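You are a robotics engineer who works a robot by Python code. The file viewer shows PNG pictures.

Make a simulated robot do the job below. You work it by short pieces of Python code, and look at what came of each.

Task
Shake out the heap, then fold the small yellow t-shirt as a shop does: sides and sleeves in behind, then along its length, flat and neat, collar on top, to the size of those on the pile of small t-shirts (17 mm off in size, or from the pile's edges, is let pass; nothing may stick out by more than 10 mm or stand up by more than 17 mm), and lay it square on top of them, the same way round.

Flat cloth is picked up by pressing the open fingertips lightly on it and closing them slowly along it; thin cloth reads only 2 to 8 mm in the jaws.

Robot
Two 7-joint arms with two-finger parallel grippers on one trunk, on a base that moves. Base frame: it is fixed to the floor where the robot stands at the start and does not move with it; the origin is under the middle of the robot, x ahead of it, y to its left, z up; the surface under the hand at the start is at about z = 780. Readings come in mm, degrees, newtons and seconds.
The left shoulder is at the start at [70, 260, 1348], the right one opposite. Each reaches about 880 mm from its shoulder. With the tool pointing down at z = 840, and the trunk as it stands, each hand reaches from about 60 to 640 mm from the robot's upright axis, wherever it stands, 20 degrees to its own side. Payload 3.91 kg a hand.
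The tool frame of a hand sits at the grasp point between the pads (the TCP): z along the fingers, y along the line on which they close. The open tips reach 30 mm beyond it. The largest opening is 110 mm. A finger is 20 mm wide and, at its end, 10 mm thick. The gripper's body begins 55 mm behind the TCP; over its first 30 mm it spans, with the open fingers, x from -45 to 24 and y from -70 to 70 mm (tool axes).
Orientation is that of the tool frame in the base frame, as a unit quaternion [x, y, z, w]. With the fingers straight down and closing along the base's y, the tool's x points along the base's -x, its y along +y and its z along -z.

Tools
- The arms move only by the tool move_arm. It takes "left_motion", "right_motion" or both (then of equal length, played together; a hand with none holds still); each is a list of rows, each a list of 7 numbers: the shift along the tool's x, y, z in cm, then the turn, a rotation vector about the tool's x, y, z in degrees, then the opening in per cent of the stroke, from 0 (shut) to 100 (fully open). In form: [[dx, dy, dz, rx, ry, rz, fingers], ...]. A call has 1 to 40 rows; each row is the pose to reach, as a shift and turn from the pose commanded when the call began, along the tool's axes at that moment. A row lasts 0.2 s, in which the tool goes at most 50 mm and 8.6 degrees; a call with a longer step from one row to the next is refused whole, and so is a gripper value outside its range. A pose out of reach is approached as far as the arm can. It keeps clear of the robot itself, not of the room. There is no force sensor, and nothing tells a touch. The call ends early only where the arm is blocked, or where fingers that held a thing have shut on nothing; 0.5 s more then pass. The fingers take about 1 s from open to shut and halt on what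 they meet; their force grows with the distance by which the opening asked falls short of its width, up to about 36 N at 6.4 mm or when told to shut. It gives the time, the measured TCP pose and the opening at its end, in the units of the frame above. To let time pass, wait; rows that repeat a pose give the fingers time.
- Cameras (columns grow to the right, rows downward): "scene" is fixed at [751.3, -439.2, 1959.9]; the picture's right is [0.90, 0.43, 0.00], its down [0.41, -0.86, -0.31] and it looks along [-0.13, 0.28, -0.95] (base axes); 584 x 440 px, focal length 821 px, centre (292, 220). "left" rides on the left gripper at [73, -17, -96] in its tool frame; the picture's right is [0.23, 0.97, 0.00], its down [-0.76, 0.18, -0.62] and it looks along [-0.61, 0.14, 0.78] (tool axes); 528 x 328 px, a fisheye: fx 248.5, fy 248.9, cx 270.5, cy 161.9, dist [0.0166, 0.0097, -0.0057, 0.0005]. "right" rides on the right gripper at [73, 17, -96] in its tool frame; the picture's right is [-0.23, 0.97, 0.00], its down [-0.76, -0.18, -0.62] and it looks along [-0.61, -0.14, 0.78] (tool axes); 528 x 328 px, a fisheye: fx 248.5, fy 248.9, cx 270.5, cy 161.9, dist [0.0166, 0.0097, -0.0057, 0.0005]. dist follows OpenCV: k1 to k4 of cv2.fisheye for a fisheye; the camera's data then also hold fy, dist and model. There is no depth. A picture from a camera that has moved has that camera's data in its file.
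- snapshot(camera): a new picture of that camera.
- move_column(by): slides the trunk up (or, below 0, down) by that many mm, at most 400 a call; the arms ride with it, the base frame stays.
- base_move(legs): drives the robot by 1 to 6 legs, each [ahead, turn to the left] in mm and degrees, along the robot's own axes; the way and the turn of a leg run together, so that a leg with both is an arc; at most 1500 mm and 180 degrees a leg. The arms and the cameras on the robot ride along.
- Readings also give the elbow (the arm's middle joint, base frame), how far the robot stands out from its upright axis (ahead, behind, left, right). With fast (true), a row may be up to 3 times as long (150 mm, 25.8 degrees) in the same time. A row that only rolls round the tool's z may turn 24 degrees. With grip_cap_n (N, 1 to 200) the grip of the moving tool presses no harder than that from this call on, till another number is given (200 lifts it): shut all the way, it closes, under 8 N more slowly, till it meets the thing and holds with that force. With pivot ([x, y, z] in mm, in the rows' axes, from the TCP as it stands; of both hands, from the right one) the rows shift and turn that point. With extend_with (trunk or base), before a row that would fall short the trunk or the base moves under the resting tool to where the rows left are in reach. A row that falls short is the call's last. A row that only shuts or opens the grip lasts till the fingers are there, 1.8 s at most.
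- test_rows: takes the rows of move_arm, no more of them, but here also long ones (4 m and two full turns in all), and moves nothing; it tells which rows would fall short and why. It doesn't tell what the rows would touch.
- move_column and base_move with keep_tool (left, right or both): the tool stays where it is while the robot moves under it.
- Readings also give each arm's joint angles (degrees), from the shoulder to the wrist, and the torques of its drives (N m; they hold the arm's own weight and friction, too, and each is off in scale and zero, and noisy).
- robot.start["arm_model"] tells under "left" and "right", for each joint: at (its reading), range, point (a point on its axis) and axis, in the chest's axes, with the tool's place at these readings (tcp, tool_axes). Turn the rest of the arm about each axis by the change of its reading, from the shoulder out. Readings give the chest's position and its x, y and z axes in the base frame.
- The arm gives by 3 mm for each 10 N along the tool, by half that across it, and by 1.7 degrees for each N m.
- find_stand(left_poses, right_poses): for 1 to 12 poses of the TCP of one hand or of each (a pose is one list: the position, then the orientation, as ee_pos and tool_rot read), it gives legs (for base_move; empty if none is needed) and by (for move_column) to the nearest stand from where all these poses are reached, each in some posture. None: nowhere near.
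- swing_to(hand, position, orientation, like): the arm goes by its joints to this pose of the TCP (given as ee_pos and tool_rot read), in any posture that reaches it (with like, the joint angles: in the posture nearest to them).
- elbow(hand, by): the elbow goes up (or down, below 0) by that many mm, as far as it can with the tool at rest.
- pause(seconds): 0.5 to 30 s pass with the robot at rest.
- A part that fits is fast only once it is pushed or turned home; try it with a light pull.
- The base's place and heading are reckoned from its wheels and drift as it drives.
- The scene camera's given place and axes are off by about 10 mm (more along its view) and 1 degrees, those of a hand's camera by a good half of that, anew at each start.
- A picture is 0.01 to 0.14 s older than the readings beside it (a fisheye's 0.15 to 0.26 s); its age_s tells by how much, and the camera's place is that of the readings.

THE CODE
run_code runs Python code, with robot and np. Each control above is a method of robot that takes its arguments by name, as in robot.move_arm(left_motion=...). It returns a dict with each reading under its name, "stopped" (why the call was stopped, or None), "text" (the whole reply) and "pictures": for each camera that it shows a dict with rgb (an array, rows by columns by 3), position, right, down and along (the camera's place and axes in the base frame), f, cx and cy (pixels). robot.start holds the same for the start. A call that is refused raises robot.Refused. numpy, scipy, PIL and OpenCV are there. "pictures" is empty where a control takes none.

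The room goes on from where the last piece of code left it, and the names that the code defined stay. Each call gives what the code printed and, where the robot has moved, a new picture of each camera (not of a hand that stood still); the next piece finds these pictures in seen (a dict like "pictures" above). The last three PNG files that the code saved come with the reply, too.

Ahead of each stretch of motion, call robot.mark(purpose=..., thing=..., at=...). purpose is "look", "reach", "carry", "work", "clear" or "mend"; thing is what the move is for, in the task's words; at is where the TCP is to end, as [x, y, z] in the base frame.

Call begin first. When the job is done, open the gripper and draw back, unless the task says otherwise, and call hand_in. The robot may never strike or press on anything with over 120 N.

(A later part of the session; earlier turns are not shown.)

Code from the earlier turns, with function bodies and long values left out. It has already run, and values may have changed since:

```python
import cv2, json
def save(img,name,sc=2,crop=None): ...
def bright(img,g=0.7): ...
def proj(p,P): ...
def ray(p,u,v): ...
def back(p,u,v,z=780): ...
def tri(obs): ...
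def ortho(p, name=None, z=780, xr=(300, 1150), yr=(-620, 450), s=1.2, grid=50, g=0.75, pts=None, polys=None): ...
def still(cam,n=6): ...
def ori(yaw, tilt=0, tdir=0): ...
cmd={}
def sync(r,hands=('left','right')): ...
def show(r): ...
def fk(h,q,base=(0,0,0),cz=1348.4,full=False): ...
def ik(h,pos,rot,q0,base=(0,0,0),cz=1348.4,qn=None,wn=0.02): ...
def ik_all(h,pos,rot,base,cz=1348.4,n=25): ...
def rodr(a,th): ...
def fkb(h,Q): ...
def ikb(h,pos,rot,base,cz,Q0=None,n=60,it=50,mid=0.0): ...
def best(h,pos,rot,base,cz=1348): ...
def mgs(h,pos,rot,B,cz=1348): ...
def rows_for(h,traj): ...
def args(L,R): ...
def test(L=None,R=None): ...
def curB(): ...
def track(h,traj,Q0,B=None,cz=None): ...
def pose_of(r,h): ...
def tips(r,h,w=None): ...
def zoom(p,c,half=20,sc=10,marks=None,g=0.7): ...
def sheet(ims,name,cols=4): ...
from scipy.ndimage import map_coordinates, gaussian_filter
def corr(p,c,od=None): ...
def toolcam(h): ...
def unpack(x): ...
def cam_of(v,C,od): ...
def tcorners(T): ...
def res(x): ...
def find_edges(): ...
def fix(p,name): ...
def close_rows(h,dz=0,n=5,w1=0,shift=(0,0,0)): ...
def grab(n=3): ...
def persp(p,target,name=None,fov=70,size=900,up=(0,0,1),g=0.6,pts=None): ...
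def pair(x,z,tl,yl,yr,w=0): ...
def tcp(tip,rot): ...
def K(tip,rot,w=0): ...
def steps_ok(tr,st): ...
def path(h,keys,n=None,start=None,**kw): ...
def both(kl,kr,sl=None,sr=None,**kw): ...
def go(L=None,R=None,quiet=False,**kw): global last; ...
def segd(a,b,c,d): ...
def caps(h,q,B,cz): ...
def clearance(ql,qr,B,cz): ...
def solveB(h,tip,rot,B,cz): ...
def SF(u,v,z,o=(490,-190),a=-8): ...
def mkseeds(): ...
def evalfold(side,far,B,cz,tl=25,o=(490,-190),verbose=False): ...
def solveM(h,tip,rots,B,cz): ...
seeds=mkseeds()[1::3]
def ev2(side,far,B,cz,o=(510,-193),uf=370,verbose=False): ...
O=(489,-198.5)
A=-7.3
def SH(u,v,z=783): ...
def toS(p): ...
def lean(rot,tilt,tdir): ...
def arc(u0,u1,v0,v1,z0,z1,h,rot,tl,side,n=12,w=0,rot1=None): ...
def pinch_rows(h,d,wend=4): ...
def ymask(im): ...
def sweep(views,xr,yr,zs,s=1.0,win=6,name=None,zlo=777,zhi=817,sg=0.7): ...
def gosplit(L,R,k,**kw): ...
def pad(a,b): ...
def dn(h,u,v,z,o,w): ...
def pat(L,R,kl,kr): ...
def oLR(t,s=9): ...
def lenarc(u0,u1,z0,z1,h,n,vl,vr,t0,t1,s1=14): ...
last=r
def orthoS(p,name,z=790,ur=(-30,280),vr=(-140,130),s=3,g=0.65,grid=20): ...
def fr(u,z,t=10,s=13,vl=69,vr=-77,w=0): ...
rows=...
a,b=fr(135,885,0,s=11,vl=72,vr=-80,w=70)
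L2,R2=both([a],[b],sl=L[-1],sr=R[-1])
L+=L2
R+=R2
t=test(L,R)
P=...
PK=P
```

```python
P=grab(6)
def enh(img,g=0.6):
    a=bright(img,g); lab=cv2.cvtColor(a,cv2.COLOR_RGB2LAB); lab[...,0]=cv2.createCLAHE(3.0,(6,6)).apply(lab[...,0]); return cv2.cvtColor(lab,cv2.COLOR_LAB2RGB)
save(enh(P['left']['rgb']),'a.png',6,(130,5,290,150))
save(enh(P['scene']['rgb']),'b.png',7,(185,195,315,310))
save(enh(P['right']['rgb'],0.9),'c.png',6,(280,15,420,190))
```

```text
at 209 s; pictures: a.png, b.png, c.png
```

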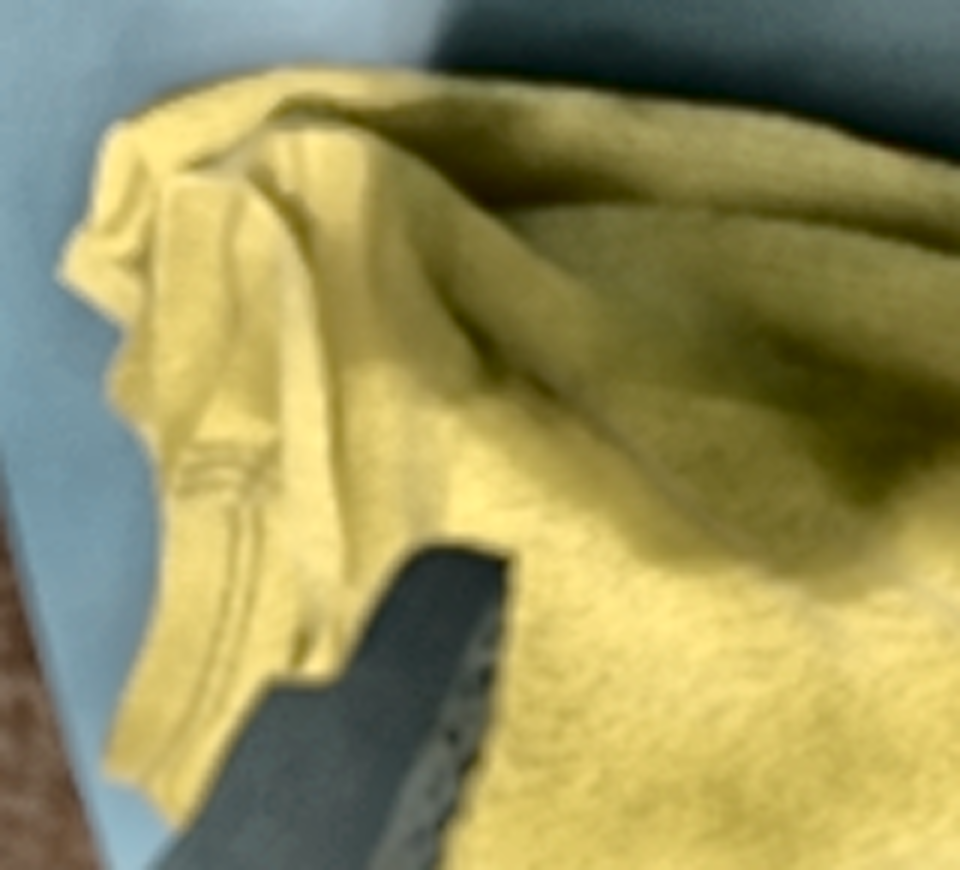

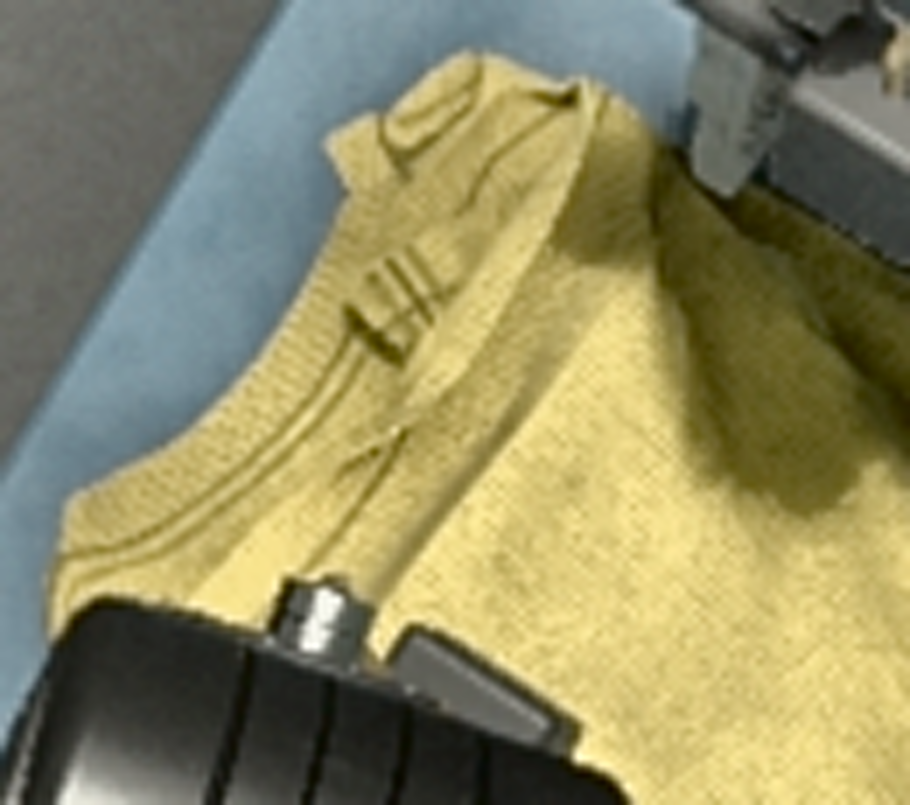

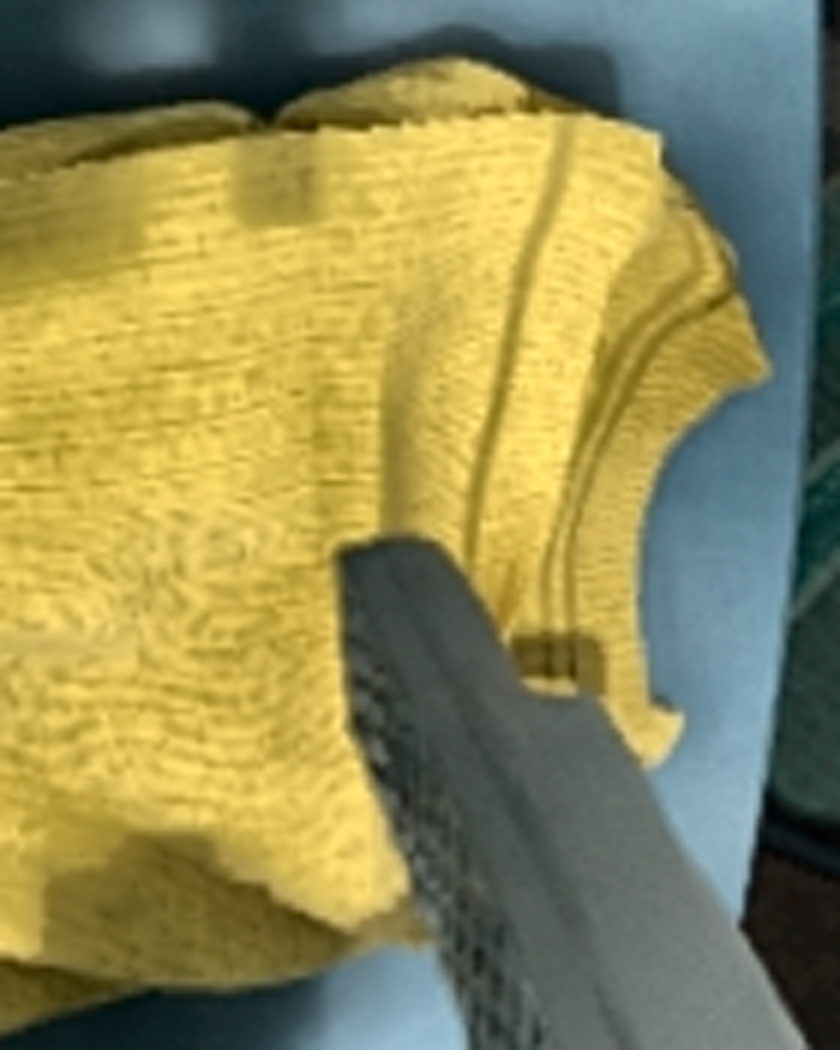

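```python
A2=-2.0
eu2=np.array([np.cos(np.radians(A2)),np.sin(np.radians(A2)),0]); ev2=np.array([-eu2[1],eu2[0],0])
O2=(np.array([473.5,-205,0])-64*eu2+4*ev2)[:2]
def oG(a,t,s): return lean(lean(ori(-90+a),s,a-90),t,a),lean(lean(ori(90+a),s,a+90),t,a)
def S2(u,v,z): return SF(u,v,z,O2,A2)
qL=np.array(last['left_joint angles']); qR=np.array(last['right_joint angles'])
hd=np.radians(-8.3)
for d in (120,180,240,300,360):
  B=(271.5-d*np.cos(hd),-154-d*np.sin(hd),-8.3)
  for cz in (1268,1348):
    out=[]
    for t in (45,55,65):
        a,b=oG(A2,t,10)
        ml,ql=solveB('left',S2(66,66,790),a,B,cz); mr,qr=solveB('right',S2(66,-76,790),b,B,cz)
        out.append((t,int(ml),int(mr),int(clearance(ql,qr,B,cz))))
    print(d,cz,out,np.round(ql),np.round(qr))
```

```text
120 1268 [(45, 5, 16, 76), (55, -1, 4, 76), (65, -1, -1, 73)] [  57.   -4. -146.  114.  -10. -114.   67.] [  59.    3. -146.  119.  -41. -114.   89.]
120 1348 [(45, 16, 2, 76), (55, 7, 1, 76), (65, -1, 3, 75)] [  46.   -5. -146.   95.  -25. -114.   82.] [  13.   23. -112.   94.   81.  -27.  -61.]
180 1268 [(45, 15, 1, 76), (55, 8, 1, 76), (65, 1, 2, 76)] [  61.   -4. -146.  110.   -8. -114.   66.] [  20.   27. -107.  111.   81.  -36.  -73.]
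180 1348 [(45, 16, 2, 76), (55, 1, 1, 76), (65, 1, 1, 76)] [  51.   -5. -145.   93.  -28. -106.   84.] [  27.   21. -124.   90.   83.  -38.  -49.]
240 1268 [(45, 26, 18, 76), (55, 18, 1, 76), (65, 9, 1, 76)] [  62.    2. -136.  106.  -26. -105.   73.] [  37.   24. -122.  105.   82.  -46.  -57.]
240 1348 [(45, 13, 25, 76), (55, 1, 13, 76), (65, 1, 4, 76)] [  57.   -6. -146.   88.  -29.  -97.   87.] [  40.   16. -138.   84.   79.  -49.  -32.]
300 1268 [(45, 37, 35, 76), (55, 19, 26, 76), (65, 1, 13, 76)] [  70.   -1. -145.  100.   -4.  -95.   62.] [  49.   23. -128.   99.   70.  -52.  -37.]
300 1348 [(45, 25, 39, 76), (55, 4, 28, 76), (65, 3, 23, 76)] [  45.    2. -144.   72.   74.  -72.  -15.] [  40.   20. -124.   81.   61.  -43.  -25.]
360 1268 [(45, 41, 45, 76), (55, 21, 41, 76), (65, 2, 33, 76)] [  72.    1. -145.   93.    2.  -84.   55.] [  48.   26. -114.   92.   49.  -47.  -27.]
360 1348 [(45, 37, 48, 76), (55, 19, 39, 76), (65, 3, 32, 76)] [  54.    3. -143.   71.   42.  -71.   15.] [  41.   20. -114.   74.   46.  -38.  -18.]
at 209 s; pictures: none, as the robot has not moved
```

```python
AP=80.7  # direction from collar to fold on the pile
euP=np.array([np.cos(np.radians(AP)),np.sin(np.radians(AP)),0]); evP=np.array([-euP[1],euP[0],0])
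OP=np.array([851,-10.])
def SP(u,v,z): return SF(u,v,z,OP,AP)
for q in [(800,223),(976,194),(766,23),(947,2),(801,-1),(901,-19)]:
    d=np.array([q[0]-OP[0],q[1]-OP[1],0]); print(q,round(d@euP),round(d@evP))
# left hand = far hand = -v on the pile; tool frame heading AP-180, tilt negative = fingers point to the fold
res=[]
for bx in (300,340,380):
 for by in (-160,-80,0,80):
  for hh in (-45,-30,-15,0):
   B=(bx,by,hh)
   if min(np.hypot(bx-547,by-352),np.hypot(bx-501,by+443))<330: continue
   sc=[];cl=[]
   for (u,z,t) in ((215,985,0),(150,900,-12),(70,835,-25),(10,835,-10)):
     a,b=oG(AP-180,t,11)
     ml,ql=solveB('left',SP(u,-71,z),a,B,1268); mr,qr=solveB('right',SP(u,71,z),b,B,1268)
     sc.append((int(ml),int(mr))); cl.append(int(clearance(ql,qr,B,1268)))
   res.append((min(min(s) for s in sc),B,sc,cl))
for r_ in sorted(res,key=lambda x:-x[0])[:16]: print(r_)
```

```text
(800, 223) 222 88
(976, 194) 222 -90
(766, 23) 19 89
(947, 2) 27 -93
(801, -1) 1 51
(901, -19) -1 -51
(-1, (300, -160, -45), [(-1, -1), (-1, -1), (3, -1), (11, -1)], [139, 278, 238, 276])
(-1, (300, -160, -30), [(2, -1), (3, -1), (4, -1), (12, -1)], [164, 283, 202, 199])
(-1, (300, -160, -15), [(3, -1), (9, -1), (6, -1), (14, -1)], [212, 185, 103, 94])
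(-1, (300, -160, 0), [(-1, -1), (3, -1), (-1, 6), (-1, 3)], [53, -1, -70, -69])
(-1, (300, -80, -45), [(-1, -1), (4, -1), (3, -1), (11, -1)], [155, 275, 241, 229])
(-1, (300, -80, -30), [(6, -1), (6, -1), (5, -1), (12, -1)], [158, 228, 144, 142])
(-1, (300, -80, -15), [(6, -1), (8, -1), (4, 1), (12, -1)], [134, 116, 21, 25])
(-1, (300, -80, 0), [(-1, -1), (-1, -1), (-1, 18), (-1, -1)], [4, -55, -53, -69])
(-1, (300, 0, -45), [(-1, -1), (6, -1), (6, -1), (11, -1)], [161, 258, 192, 189])
(-1, (300, 0, -30), [(10, -1), (9, -1), (5, -1), (12, -1)], [183, 165, 82, 86])
(-1, (300, 0, -15), [(9, -1), (7, -1), (-1, 14), (3, 11)], [112, 51, -39, -30])
(-1, (300, 0, 0), [(-1, -1), (-1, -1), (-1, 23), (-1, -1)], [-51, -87, -15, -27])
(-1, (300, 80, -45), [(2, -1), (9, -1), (8, -1), (13, -1)], [167, 221, 135, 137])
(-1, (300, 80, -30), [(12, -1), (11, -1), (1, 7), (10, 5)], [143, 108, 32, 41])
(-1, (300, 80, -15), [(11, -1), (5, 2), (-1, 25), (-1, 17)], [70, -16, -8, -41])
(-1, (300, 80, 0), [(-1, -1), (-1, -1), (-1, 29), (-1, -1)], [-100, -65, 5, 1])
at 209 s; pictures: none, as the robot has not moved
```

```python
import time,itertools
print(np.round(seeds))
def oH(h,a,t,s):
    return lean(lean(ori(-90+a),s,a-90),t,a) if h=='left' else lean(lean(ori(90+a),s,a+90),t,a)
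keysP=((195,975,-10),(130,905,-18),(70,838,-22),(5,838,-5))
t0=time.time(); res=[]
for bx,by,hh in itertools.product((340,380,410),(-20,30,80,130),(-20,-10,0)):
   B=(bx,by,hh)
   if min(np.hypot(bx-547,by-352),np.hypot(bx-501,by+443))<310: continue
   for cz in (1270,):
    for sl,sr in ((0,22),):
     sc=[];cl=[];q7=[]
     for (u,z,t) in keysP:
      a,b=oH('left',AP-180,t,sl),oH('right',AP-180,t-8,sr)
      ml,ql=solveB('left',SP(u,-71,z),a,B,cz); mr,qr=solveB('right',SP(u,71,z),b,B,cz)
      sc.append((int(ml),int(mr))); cl.append(int(clearance(ql,qr,B,cz))); q7.append(int(qr[6]))
     res.append((sum(min(8,x) for s in sc for x in s),B,cz,sl,sr,sc,cl,q7))
for r_ in sorted(res,key=lambda x:-x[0])[:20]: print(r_)
print(time.time()-t0)
```

```text
[[  65.   10.  -95.   95.  -80.  -28.   20.]
 [  72.    8. -110.   95.  -68.  -22.   20.]
 [  80.    5. -125.   95.  -55.  -18.   20.]
 [  88.   -2. -138.   95.  -42.  -12.   20.]
 [  60.    0.  -80.   55.  -60.  -35.   20.]
 [  72.    0. -110.   50.  -55.  -10.   20.]
 [  80.   -8. -135.   50.  -40.    0.   20.]]
(55, (340, 80, -20), 1270, 0, 22, [(14, -1), (13, 12), (11, 27), (19, 9)], [73, 68, 74, 66], [171, 170, 149, 170])
(48, (340, 30, -20), 1270, 0, 22, [(14, -1), (14, 5), (12, 19), (19, 4)], [97, 73, 79, 68], [171, 169, 150, 171])
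(43, (340, -20, -20), 1270, 0, 22, [(14, -1), (14, -1), (11, 13), (18, 5)], [81, 75, 79, 72], [171, 152, 139, 170])
(43, (340, -20, -10), 1270, 0, 22, [(16, -1), (14, 5), (10, 21), (18, -1)], [77, 54, 64, 59], [171, 171, 158, 171])
(37, (340, 30, -10), 1270, 0, 22, [(16, -1), (14, -1), (8, 28), (16, -1)], [46, 49, 53, 56], [171, 171, 159, 171])
(37, (380, -20, -20), 1270, 0, 22, [(13, -1), (13, -1), (14, 14), (19, -1)], [107, 75, 79, 65], [171, 171, 143, 171])
(37, (380, -20, -10), 1270, 0, 22, [(16, -1), (14, -1), (13, 21), (20, -1)], [70, 55, 65, 58], [171, 171, 157, 171])
(37, (380, -20, 0), 1270, 0, 22, [(17, -1), (15, 1), (6, 12), (12, -1)], [42, 48, 49, 62], [171, -131, 171, 171])
(37, (380, 30, -20), 1270, 0, 22, [(13, -1), (12, -1), (13, 21), (21, -1)], [82, 64, 79, 66], [171, 171, 148, 171])
(37, (380, 30, -10), 1270, 0, 22, [(15, -1), (13, -1), (11, 28), (17, -1)], [42, 55, 56, 58], [171, 171, 171, 171])
(37, (380, 80, -20), 1270, 0, 22, [(13, -1), (12, -1), (12, 28), (21, -1)], [59, 62, 72, 65], [171, 171, 155, 171])
(37, (410, -20, -20), 1270, 0, 22, [(12, -1), (12, -1), (12, 15), (20, -1)], [98, 68, 79, 63], [171, 171, 142, 171])
(37, (410, -20, -10), 1270, 0, 22, [(15, -1), (13, -1), (13, 20), (21, -1)], [66, 56, 79, 60], [171, 171, 137, 171])
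(37, (410, 30, -20), 1270, 0, 22, [(13, -1), (11, -1), (12, 21), (22, -1)], [73, 61, 74, 65], [171, 171, 154, 171])
(37, (410, 30, -10), 1270, 0, 22, [(14, -1), (12, -1), (11, 18), (18, -1)], [46, 57, 55, 62], [171, 171, 171, 171])
(32, (340, -20, 0), 1270, 0, 22, [(16, -1), (12, 1), (1, 25), (8, -1)], [24, 41, 30, 52], [171, -136, 170, 171])
(32, (380, 80, -10), 1270, 0, 22, [(14, -1), (12, -1), (3, 30), (11, -1)], [44, 54, 58, 65], [171, 171, 165, 171])
(30, (410, -20, 0), 1270, 0, 22, [(16, -1), (13, 1), (6, 1), (14, -1)], [53, 41, 11, 64], [171, -127, -128, 171])
(26, (340, 80, -10), 1270, 0, 22, [(15, -1), (13, -1), (-1, 35), (6, -1)], [40, 44, 41, 48], [171, 171, 164, 171])
(26, (380, 30, 0), 1270, 0, 22, [(16, -1), (11, 1), (-1, 9), (4, -1)], [46, 36, 50, 63], [171, -127, 171, 171])
1.8765759468078613
at 209 s; pictures: none, as the robot has not moved
```

```python
def solveC(h,tip,rot,B,cz,S=None):
    S=np.array(seeds if S is None else S,float).copy()
    if h=='right': S[:,6]=110
    Q,e,mg,el=ikb(h,tcp(tip,rot),rot,B,cz,Q0=S,it=25)
    sc_=np.where((e<1.5)&(Q[:,2]<-40),mg,-1); i=np.argmax(sc_); return sc_[i],Q[i]
keysP=((185,975,-20),(125,900,-25),(64,838,-28),(0,838,-15))
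t0=time.time(); res=[]
for bx,by,hh in itertools.product((260,300,340,380),(40,90,140,190),(-40,-33,-26,-19)):
   B=(bx,by,hh)
   if min(np.hypot(bx-547,by-352),np.hypot(bx-501,by+443))<315: continue
   for cz in (1200,1270,1340):
    for sl,sr in ((0,22),(-8,30),(8,14)):
     sc=[];cl=[];q7=[]
     for (u,z,t) in keysP:
      a,b=oH('left',AP-180,t,sl),oH('right',AP-180,t-10,sr)
      ml,ql=solveC('left',SP(u,-69,z),a,B,cz); mr,qr=solveC('right',SP(u,69,z),b,B,cz)
      sc.append((int(ml),int(mr))); cl.append(int(clearance(ql,qr,B,cz))); q7.append(int(qr[6]))
      if min(ml,mr)<0: break
     res.append((min(min(s) for s in sc)+0.01*sum(map(sum,sc)),B,cz,sl,sr,sc,cl,q7))
for r_ in sorted(res,key=lambda x:-x[0])[:25]: print(r_)
print(time.time()-t0)
```

```text
(8.49, (340, 90, -19), 1340, -8, 30, [(13, 10), (10, 25), (7, 35), (10, 39)], [75, 75, 75, 75], [151, 123, 110, 117])
(6.27, (300, 90, -19), 1270, -8, 30, [(10, 5), (11, 21), (5, 33), (10, 32)], [63, 75, 75, 75], [161, 146, 134, 134])
(5.29, (340, 90, -26), 1340, -8, 30, [(12, 4), (11, 19), (7, 29), (15, 32)], [75, 75, 75, 75], [143, 120, 109, 114])
(4.34, (380, 40, -19), 1340, -8, 30, [(12, 3), (12, 20), (8, 31), (14, 34)], [68, 75, 75, 75], [159, 128, 107, 120])
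(4.3, (340, 40, -19), 1340, -8, 30, [(14, 3), (10, 18), (8, 28), (17, 32)], [75, 75, 75, 75], [148, 125, 110, 119])
(4.28, (300, 140, -26), 1270, -8, 30, [(9, 7), (10, 21), (3, 32), (11, 35)], [73, 75, 75, 75], [162, 147, 130, 131])
(4.22, (340, 40, -19), 1340, 0, 22, [(13, 3), (9, 17), (7, 28), (15, 30)], [76, 76, 76, 76], [160, 138, 120, 134])
(4.21, (300, 90, -26), 1340, -8, 30, [(12, 3), (9, 16), (10, 25), (18, 28)], [75, 75, 75, 75], [135, 124, 110, 114])
(4.1899999999999995, (340, 90, -26), 1340, 0, 22, [(12, 3), (10, 17), (6, 27), (14, 30)], [76, 76, 76, 76], [154, 133, 117, 127])
(4.140000000000001, (380, 40, -19), 1340, 8, 14, [(11, 3), (11, 18), (3, 29), (11, 28)], [72, 76, 76, 76], [166, 145, 128, 143])
(4.13, (300, 140, -33), 1340, -8, 30, [(12, 3), (9, 15), (8, 23), (16, 27)], [75, 75, 75, 75], [139, 120, 117, 111])
(3.3, (380, 40, -19), 1340, 0, 22, [(12, 2), (12, 19), (7, 31), (14, 33)], [70, 76, 76, 76], [159, 133, 119, 130])
(3.19, (300, 40, -19), 1340, -8, 30, [(12, 2), (9, 16), (10, 25), (16, 29)], [75, 75, 75, 75], [140, 124, 113, 119])
(2.9, (260, 90, -19), 1200, -8, 30, [(7, 2), (8, 16), (2, 29), (8, 18)], [50, 62, 58, 53], [162, 149, 139, 153])
(2.9, (340, 90, -26), 1270, 8, 14, [(6, 2), (7, 15), (3, 26), (11, 20)], [76, 76, 72, 70], [169, 156, 142, 151])
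(2.17, (340, 90, -26), 1270, -8, 30, [(7, 1), (8, 16), (9, 29), (16, 31)], [70, 75, 75, 75], [171, 146, 123, 138])
(2.1500000000000004, (380, 40, -26), 1340, -8, 30, [(11, 1), (11, 15), (9, 25), (14, 29)], [75, 75, 75, 75], [113, 124, 106, 117])
(2.08, (340, 90, -26), 1270, 0, 22, [(7, 1), (8, 16), (9, 28), (15, 24)], [74, 76, 76, 76], [168, 149, 139, 145])
(2.04, (300, 140, -33), 1270, -8, 30, [(7, 1), (9, 14), (7, 25), (14, 27)], [75, 75, 75, 75], [161, 134, 127, 126])
(1.9500000000000002, (300, 140, -26), 1200, -8, 30, [(4, 1), (5, 14), (6, 31), (13, 21)], [54, 70, 75, 71], [170, 151, 137, 149])
(1.94, (260, 140, -26), 1200, -8, 30, [(5, 4), (7, 17), (1, 29), (7, 24)], [66, 73, 60, 62], [163, 149, 141, 142])
(1.9300000000000002, (260, 190, -33), 1200, -8, 30, [(4, 4), (5, 17), (1, 27), (6, 29)], [75, 75, 57, 67], [161, 149, 136, 139])
(1.85, (340, 40, -19), 1270, 8, 14, [(7, 1), (8, 15), (2, 26), (10, 16)], [64, 68, 66, 57], [170, 156, 140, 155])
(1.77, (300, 140, -26), 1200, 0, 22, [(2, 4), (4, 15), (1, 28), (7, 16)], [63, 66, 54, 55], [167, 156, 141, 155])
(0.51, (300, 140, -19), 1340, -8, 30, [(13, 16), (8, 30), (5, 38), (-1, 42)], [74, 75, 75, 66], [153, 126, 121, 118])
11.066835641860962
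at 209 s; pictures: none, as the robot has not moved
```

```python
def KH(h,u,v,z,t,s,w): return K(SH(u,v,z),oH(h,A,t,s),w)
# left: near finger = centre - 40*cos ; lower by 40*sin(12)=8
l1=KH('left',124,44,822,12,14,70); l2=KH('left',119,44,805,12,14,70)
r1=KH('right',157,-47,828,-3.4,14,90); r2=KH('right',157,-47,805,-3.4,14,90)
L,R=both([l1,l2],[r1,r2],v=30)
L+=[KH('left',116,44,804.5,12,14,70),KH('left',105,44,804.5,11,14,70),KH('left',90,44,804,10,14,70),KH('left',76,44,803,9,14,70),KH('left',68,44,803,8,14,70),KH('left',66,44,815,8,14,70),KH('left',80,42,842,5,14,80)]
R+=[KH('right',157,-47,795,-3.4,14,90)]+[KH('right',157,-47,790,-3.4,14,90)]*6
t=test(L,R); print(len(L))
B,cz=curB()
_,_,lgL=track('left',L,last['left_joint angles']); _,_,lgR=track('right',R,last['right_joint angles'])
print([int(clearance(a[0][0],b[0][0],B,cz)) for a,b in zip(lgL,lgR)])
```

```text
every row is in reach
12
[77, 57, 50, 53, 54, 56, 60, 66, 70, 72, 74, 71]
at 209 s; pictures: scene
```

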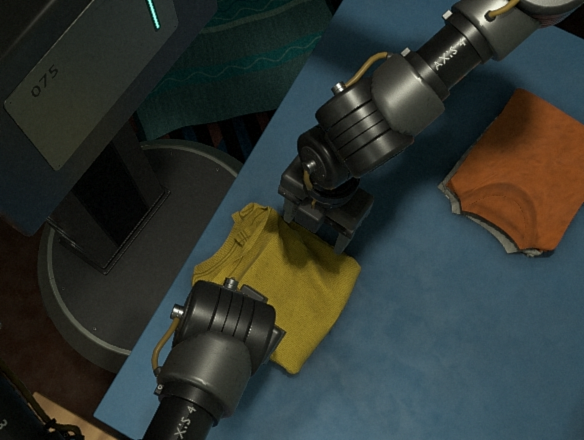

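```python
robot.mark(purpose='work',thing='yellow t-shirt: smooth the hem flat and press the fold',at=[float(x) for x in np.round(L[-1][0])])
r=go(L,R)
P=grab(3)
orthoS(P['scene'],'a.png',z=795)
save(bright(P['left']['rgb'],0.55),'b.png',2)
save(bright(P['right']['rgb'],0.8),'c.png',2)
```

```text
t 211.7 stopped None base [271.5, -154.0, -8.3] chest [271.5, -154.4, 1269.5]
left [570.8, -160.0, 872.1] err [-1.3 -0.5  1.1] 0.3 w 80.1 j [79.8, 4.6, -115.9, 130.6, -65.3, -36.9, 119.8] elb [746.0, 42.0, 1189.0]
right [639.0, -273.3, 822.5] err [-0.5 -0.8  3.4] 0.6 w 89.8 j [75.5, 17.6, -112.7, 109.6, -53.8, -18.3, 84.7] elb [643.0, -559.0, 1166.0]
at 212 s; pictures: scene, right, left, a.png, b.png, c.png
```

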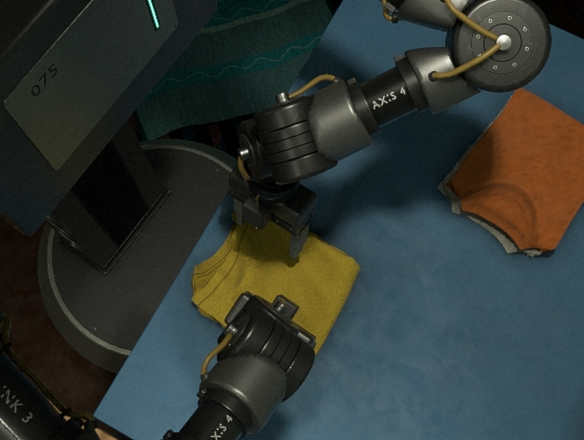

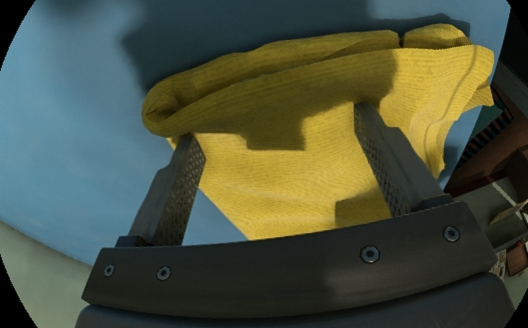

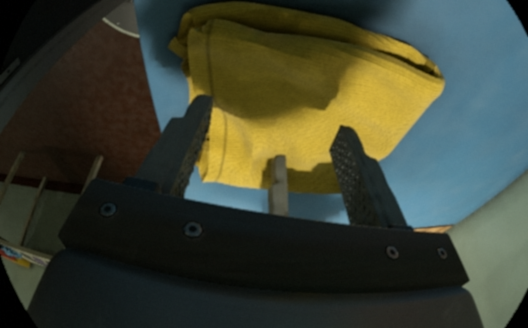

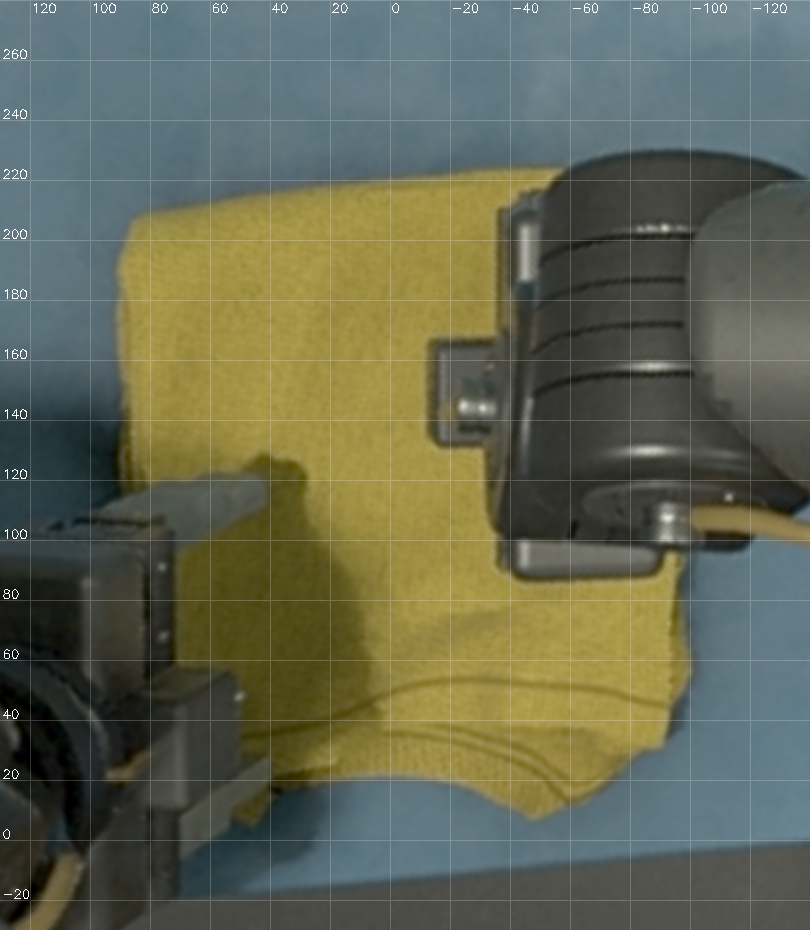

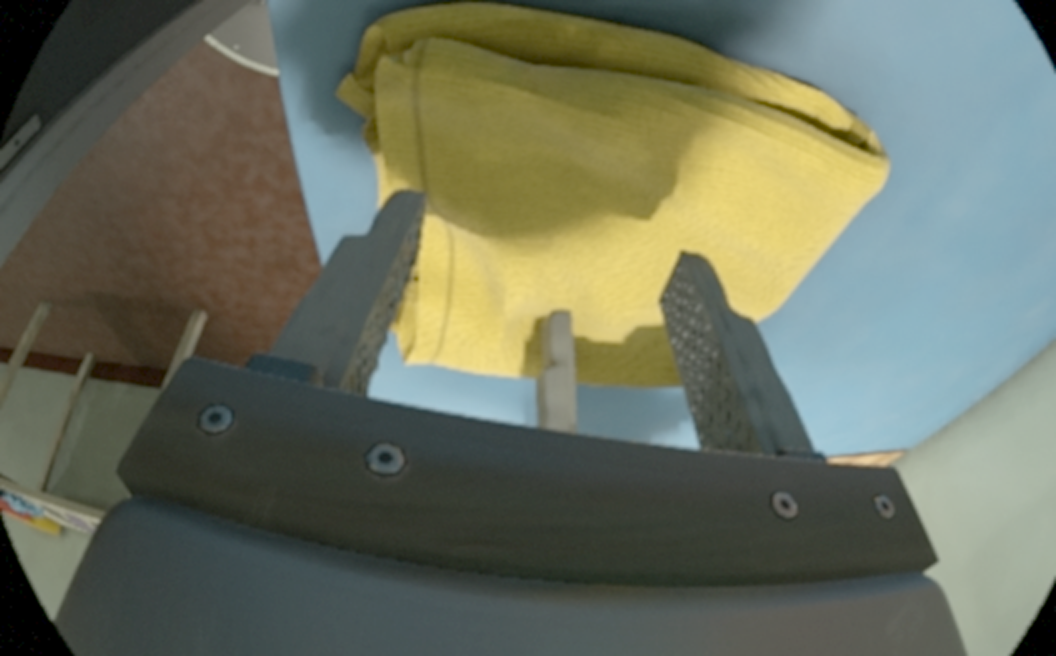

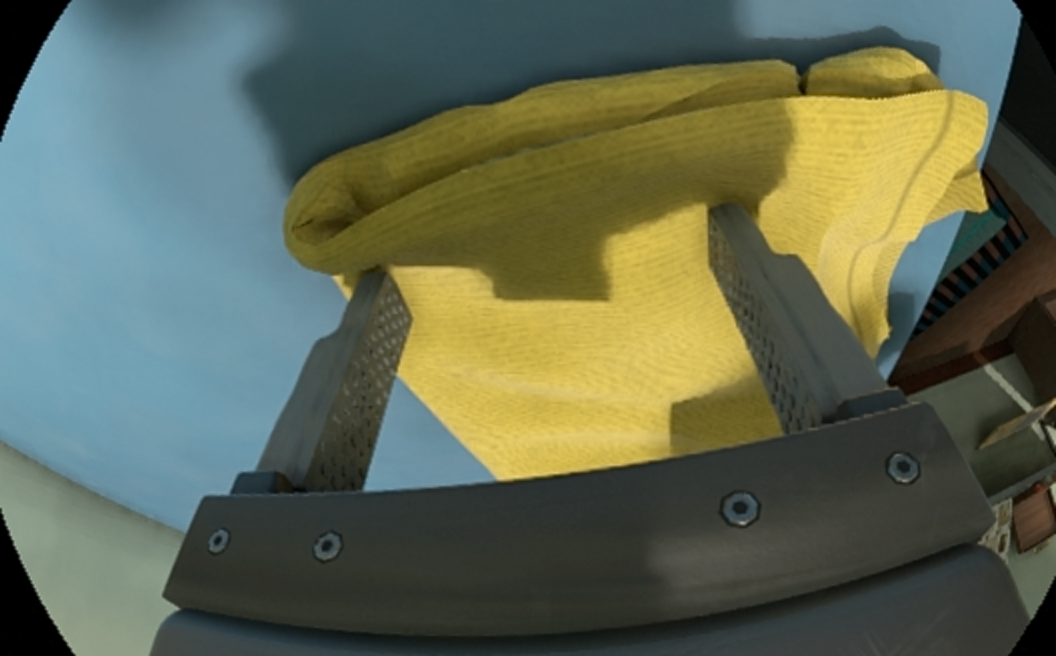

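```python
L=[KH('left',110,36,842,2,14,90),KH('left',140,30,835,-2,14,95),KH('left',152,27,815,-3.4,14,95),KH('left',152,27,797,-3.4,14,95),KH('left',152,27,786,-3.4,14,95),KH('left',152,27,786,-3.4,14,95),
   KH('left',152,27,805,-3.4,14,95),KH('left',149,38,828,-2,13,100),KH('left',142,60,828,-1,11,108),KH('left',138,68,812,0,10,108),KH('left',138,68,797,0,10,108),KH('left',138,68,790,0,10,108),KH('left',138,68,790,0,10,108)]
R=[KH('right',157,-47,806,-3.4,14,90),KH('right',154,-56,828,-2,13,98),KH('right',149,-74,828,-1,12,108),KH('right',147,-79,812,0,11,108),KH('right',147,-79,797,0,11,108),KH('right',147,-79,790,0,11,108)]
L,R=pad(L,R)
t=test(L,R); print(steps_ok(L,cmd['left']),steps_ok(R,cmd['right']))
_,_,lgL=track('left',L,last['left_joint angles']); _,_,lgR=track('right',R,last['right_joint angles'])
print([int(clearance(a[0][0],b[0][0],B,cz)) for a,b in zip(lgL,lgR)])
if 'fall short' not in t['text']:
    robot.mark(purpose='work',thing='yellow t-shirt: press the folds flat',at=[float(x) for x in np.round(L[-1][0])])
    r=go(L,R)
    P=grab(3)
    orthoS(P['scene'],'a.png',z=795)
    save(bright(P['left']['rgb'],0.55),'b.png',2)
    save(bright(P['right']['rgb'],0.8),'c.png',2)
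```

```text
every row is in reach
True True
[48, 34, 47, 50, 50, 50, 50, 63, 80, 84, 83, 83, 83]
t 214.4 stopped None base [271.5, -154.0, -8.3] chest [271.9, -154.7, 1269.1]
left [634.9, -143.7, 820.9] err [-0.3 -0.3  1.4] 0.5 w 107.5 j [76.4, 12.7, -115.8, 114.3, -57.8, -25.7, 96.4] elb [745.0, 97.0, 1168.0]
right [623.6, -302.1, 820.9] err [-0.4 -0.9  1.5] 0.3 w 107.8 j [76.4, 19.4, -115.2, 114.8, -55.8, -23.8, 87.9] elb [639.0, -571.0, 1170.0]
at 215 s; pictures: scene, right, left, a.png, b.png, c.png
```

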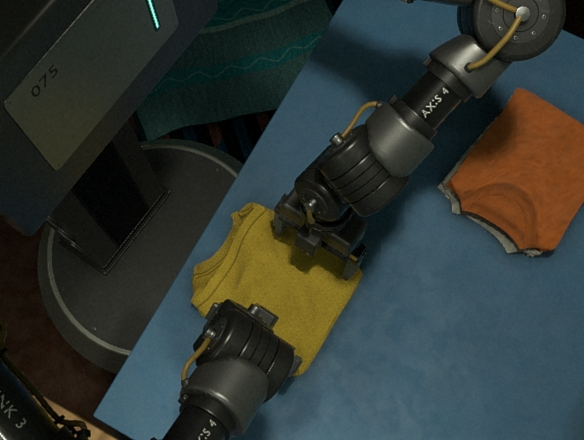

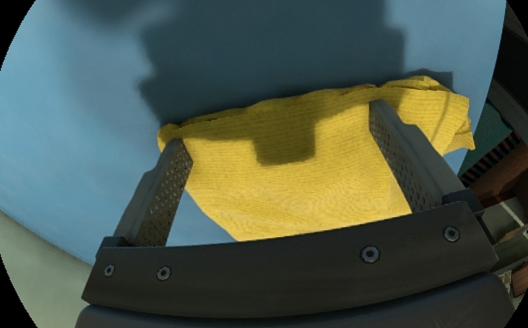

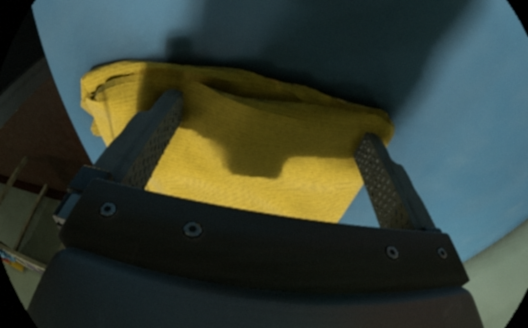

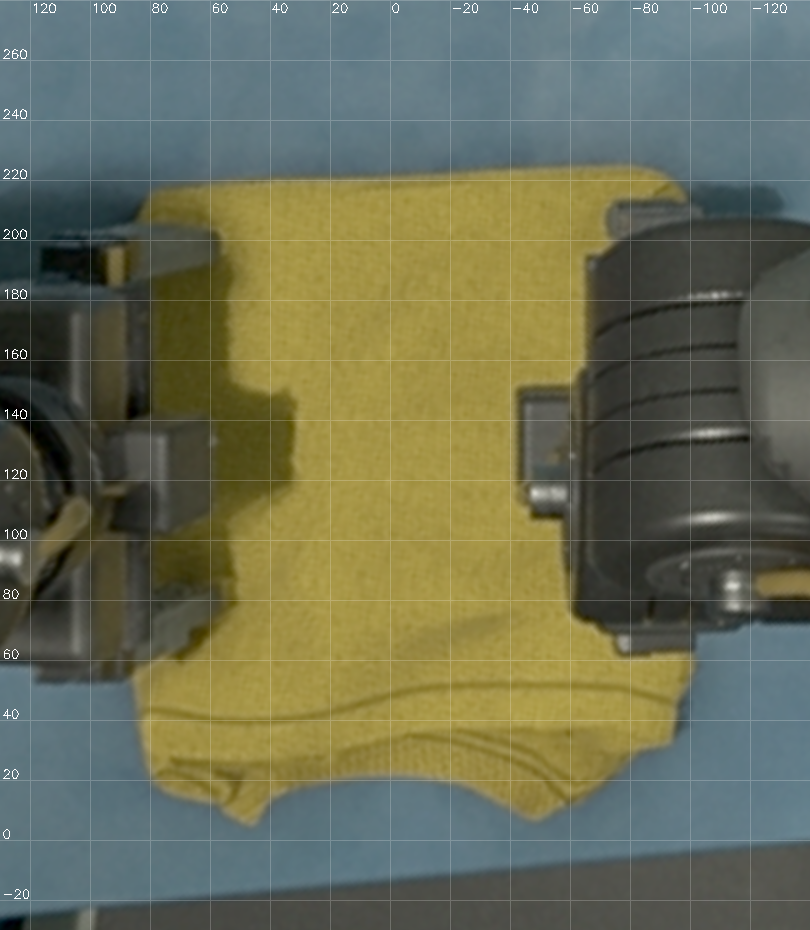

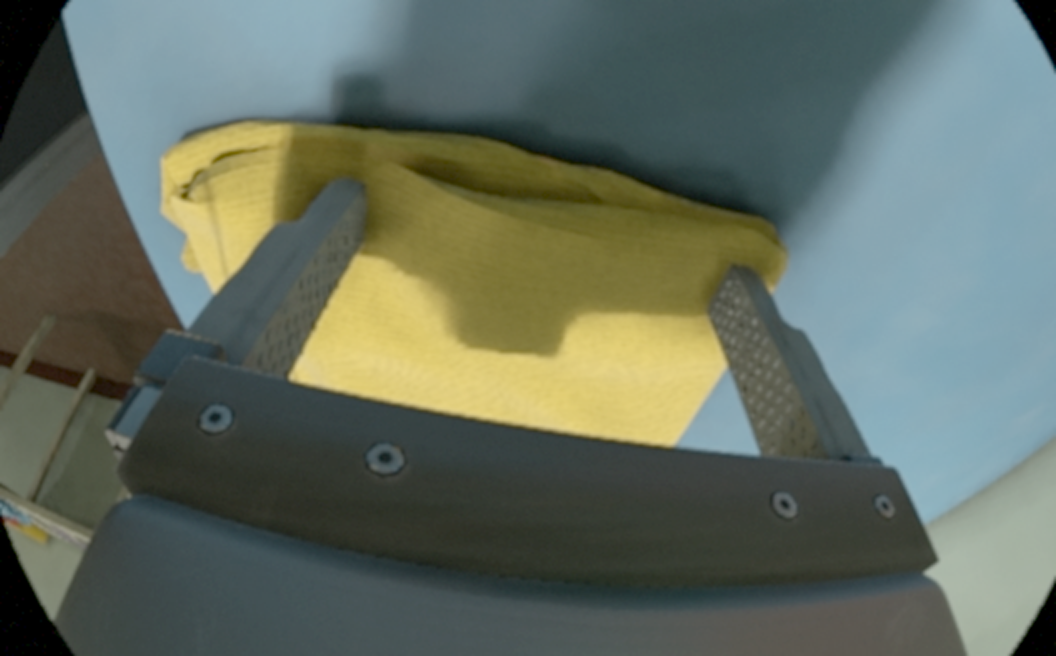

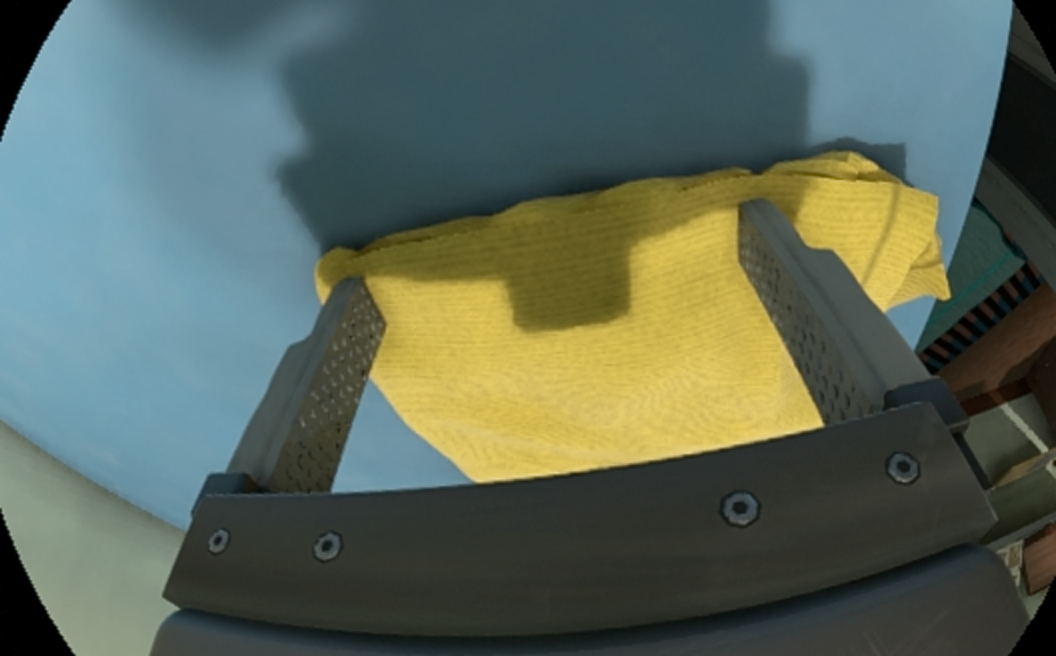

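```python
def edge_fit(p,ys,x0=440,x1=510):
    out=[]
    xs=np.arange(x0,x1,0.5)
    img=p['rgb'].astype(np.float32)
    for y in ys:
        Pw=np.c_[xs,np.full_like(xs,y),np.full_like(xs,776.8)][None]
        uv=proj(p,Pw).astype(np.float32)
        if uv[...,0].min()<3 or uv[...,1].min()<3 or uv[...,0].max()>img.shape[1]-3 or uv[...,1].max()>img.shape[0]-3: continue
        c=cv2.remap(img,uv[...,0],uv[...,1],cv2.INTER_LINEAR)[0]
        b=c[:,2]-c[:,0]; g=np.gradient(gaussian_filter(b,2)); i=g.argmax()
        if g[i]>1.2: out.append((y,xs[i]))
    return out
for c in ('scene','left','right'):
    print(c,edge_fit(PK[c],range(-340,-60,20)))
print([round(474+(y+196)*0.0352,1) for y in range(-340,-60,20)])
```

```text
scene [(-340, np.float64(504.5)), (-320, np.float64(466.5)), (-300, np.float64(467.5)), (-280, np.float64(468.5)), (-260, np.float64(501.0)), (-240, np.float64(469.5)), (-220, np.float64(470.5)), (-200, np.float64(471.0)), (-180, np.float64(471.5)), (-160, np.float64(472.5)), (-140, np.float64(473.5)), (-120, np.float64(474.0)), (-100, np.float64(474.5)), (-80, np.float64(475.0))]
left [(-340, np.float64(450.0)), (-320, np.float64(463.0)), (-300, np.float64(466.5)), (-280, np.float64(494.5)), (-260, np.float64(506.5)), (-240, np.float64(468.5)), (-220, np.float64(469.5)), (-200, np.float64(470.0)), (-180, np.float64(470.5)), (-160, np.float64(471.5)), (-140, np.float64(472.0)), (-120, np.float64(473.0))]
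right [(-300, np.float64(467.0)), (-280, np.float64(467.5)), (-260, np.float64(468.5)), (-240, np.float64(469.5)), (-220, np.float64(470.0)), (-200, np.float64(471.0)), (-180, np.float64(472.0)), (-160, np.float64(472.0)), (-140, np.float64(508.0)), (-120, np.float64(473.5)), (-100, np.float64(473.0)), (-80, np.float64(474.5))]
[468.9, 469.6, 470.3, 471.0, 471.7, 472.5, 473.2, 473.9, 474.6, 475.3, 476.0, 476.7, 477.4, 478.1]
at 215 s; pictures: none, as the robot has not moved
```

```python
O2=(np.array([471.3,-206,0])-58*eu2+4*ev2)[:2]
def Kmix(h,f,u,v,z,t,s,w):
    o=O+(O2-O)*f; a=A+(A2-A)*f
    return K(SF(u,v,z,o,a),oH(h,a,t,s),w)
fs=[0.04,0.15,0.32,0.5,0.68,0.85,0.96,1.0]
L=[Kmix('left',f,138,68,789,0,10,108) for f in fs]+[Kmix('left',1,138,68,z,0,10,108) for z in (789,800,825,860)]
R=[Kmix('right',f,147,-79,789,0,11,108) for f in fs]+[Kmix('right',1,147,-79,z,0,11,108) for z in (789,800,825,860)]
t=test(L,R)
if 'fall short' not in t['text']:
    robot.mark(purpose='work',thing='folded yellow t-shirt: slide its collar end over the table edge for the grip',at=[float(x) for x in np.round(L[7][0])])
    r=go(L,R)
    P=grab(3)
    save(bright(P['scene']['rgb'],0.6),'a.png',4,(110,150,350,390))
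    save(bright(P['left']['rgb'],0.55),'b.png',2)
    save(bright(P['right']['rgb'],0.8),'c.png',2)
```

```text
every row is in reach
t 219.5 stopped None base [271.5, -154.0, -8.3] chest [272.9, -154.6, 1268.3]
left [554.0, -131.6, 889.4] err [ 0.1  0.  -0.1] 0.2 w 107.5 j [83.0, 3.8, -115.5, 136.3, -68.9, -30.6, 133.9] elb [749.0, 36.0, 1209.0]
right [557.5, -290.9, 890.1] err [ 0.1 -1.1  0.7] 0.1 w 108.0 j [83.9, 14.7, -115.0, 134.7, -63.3, -26.4, 107.2] elb [660.0, -543.0, 1216.0]
at 220 s; pictures: scene, right, left, a.png, b.png, c.png
```

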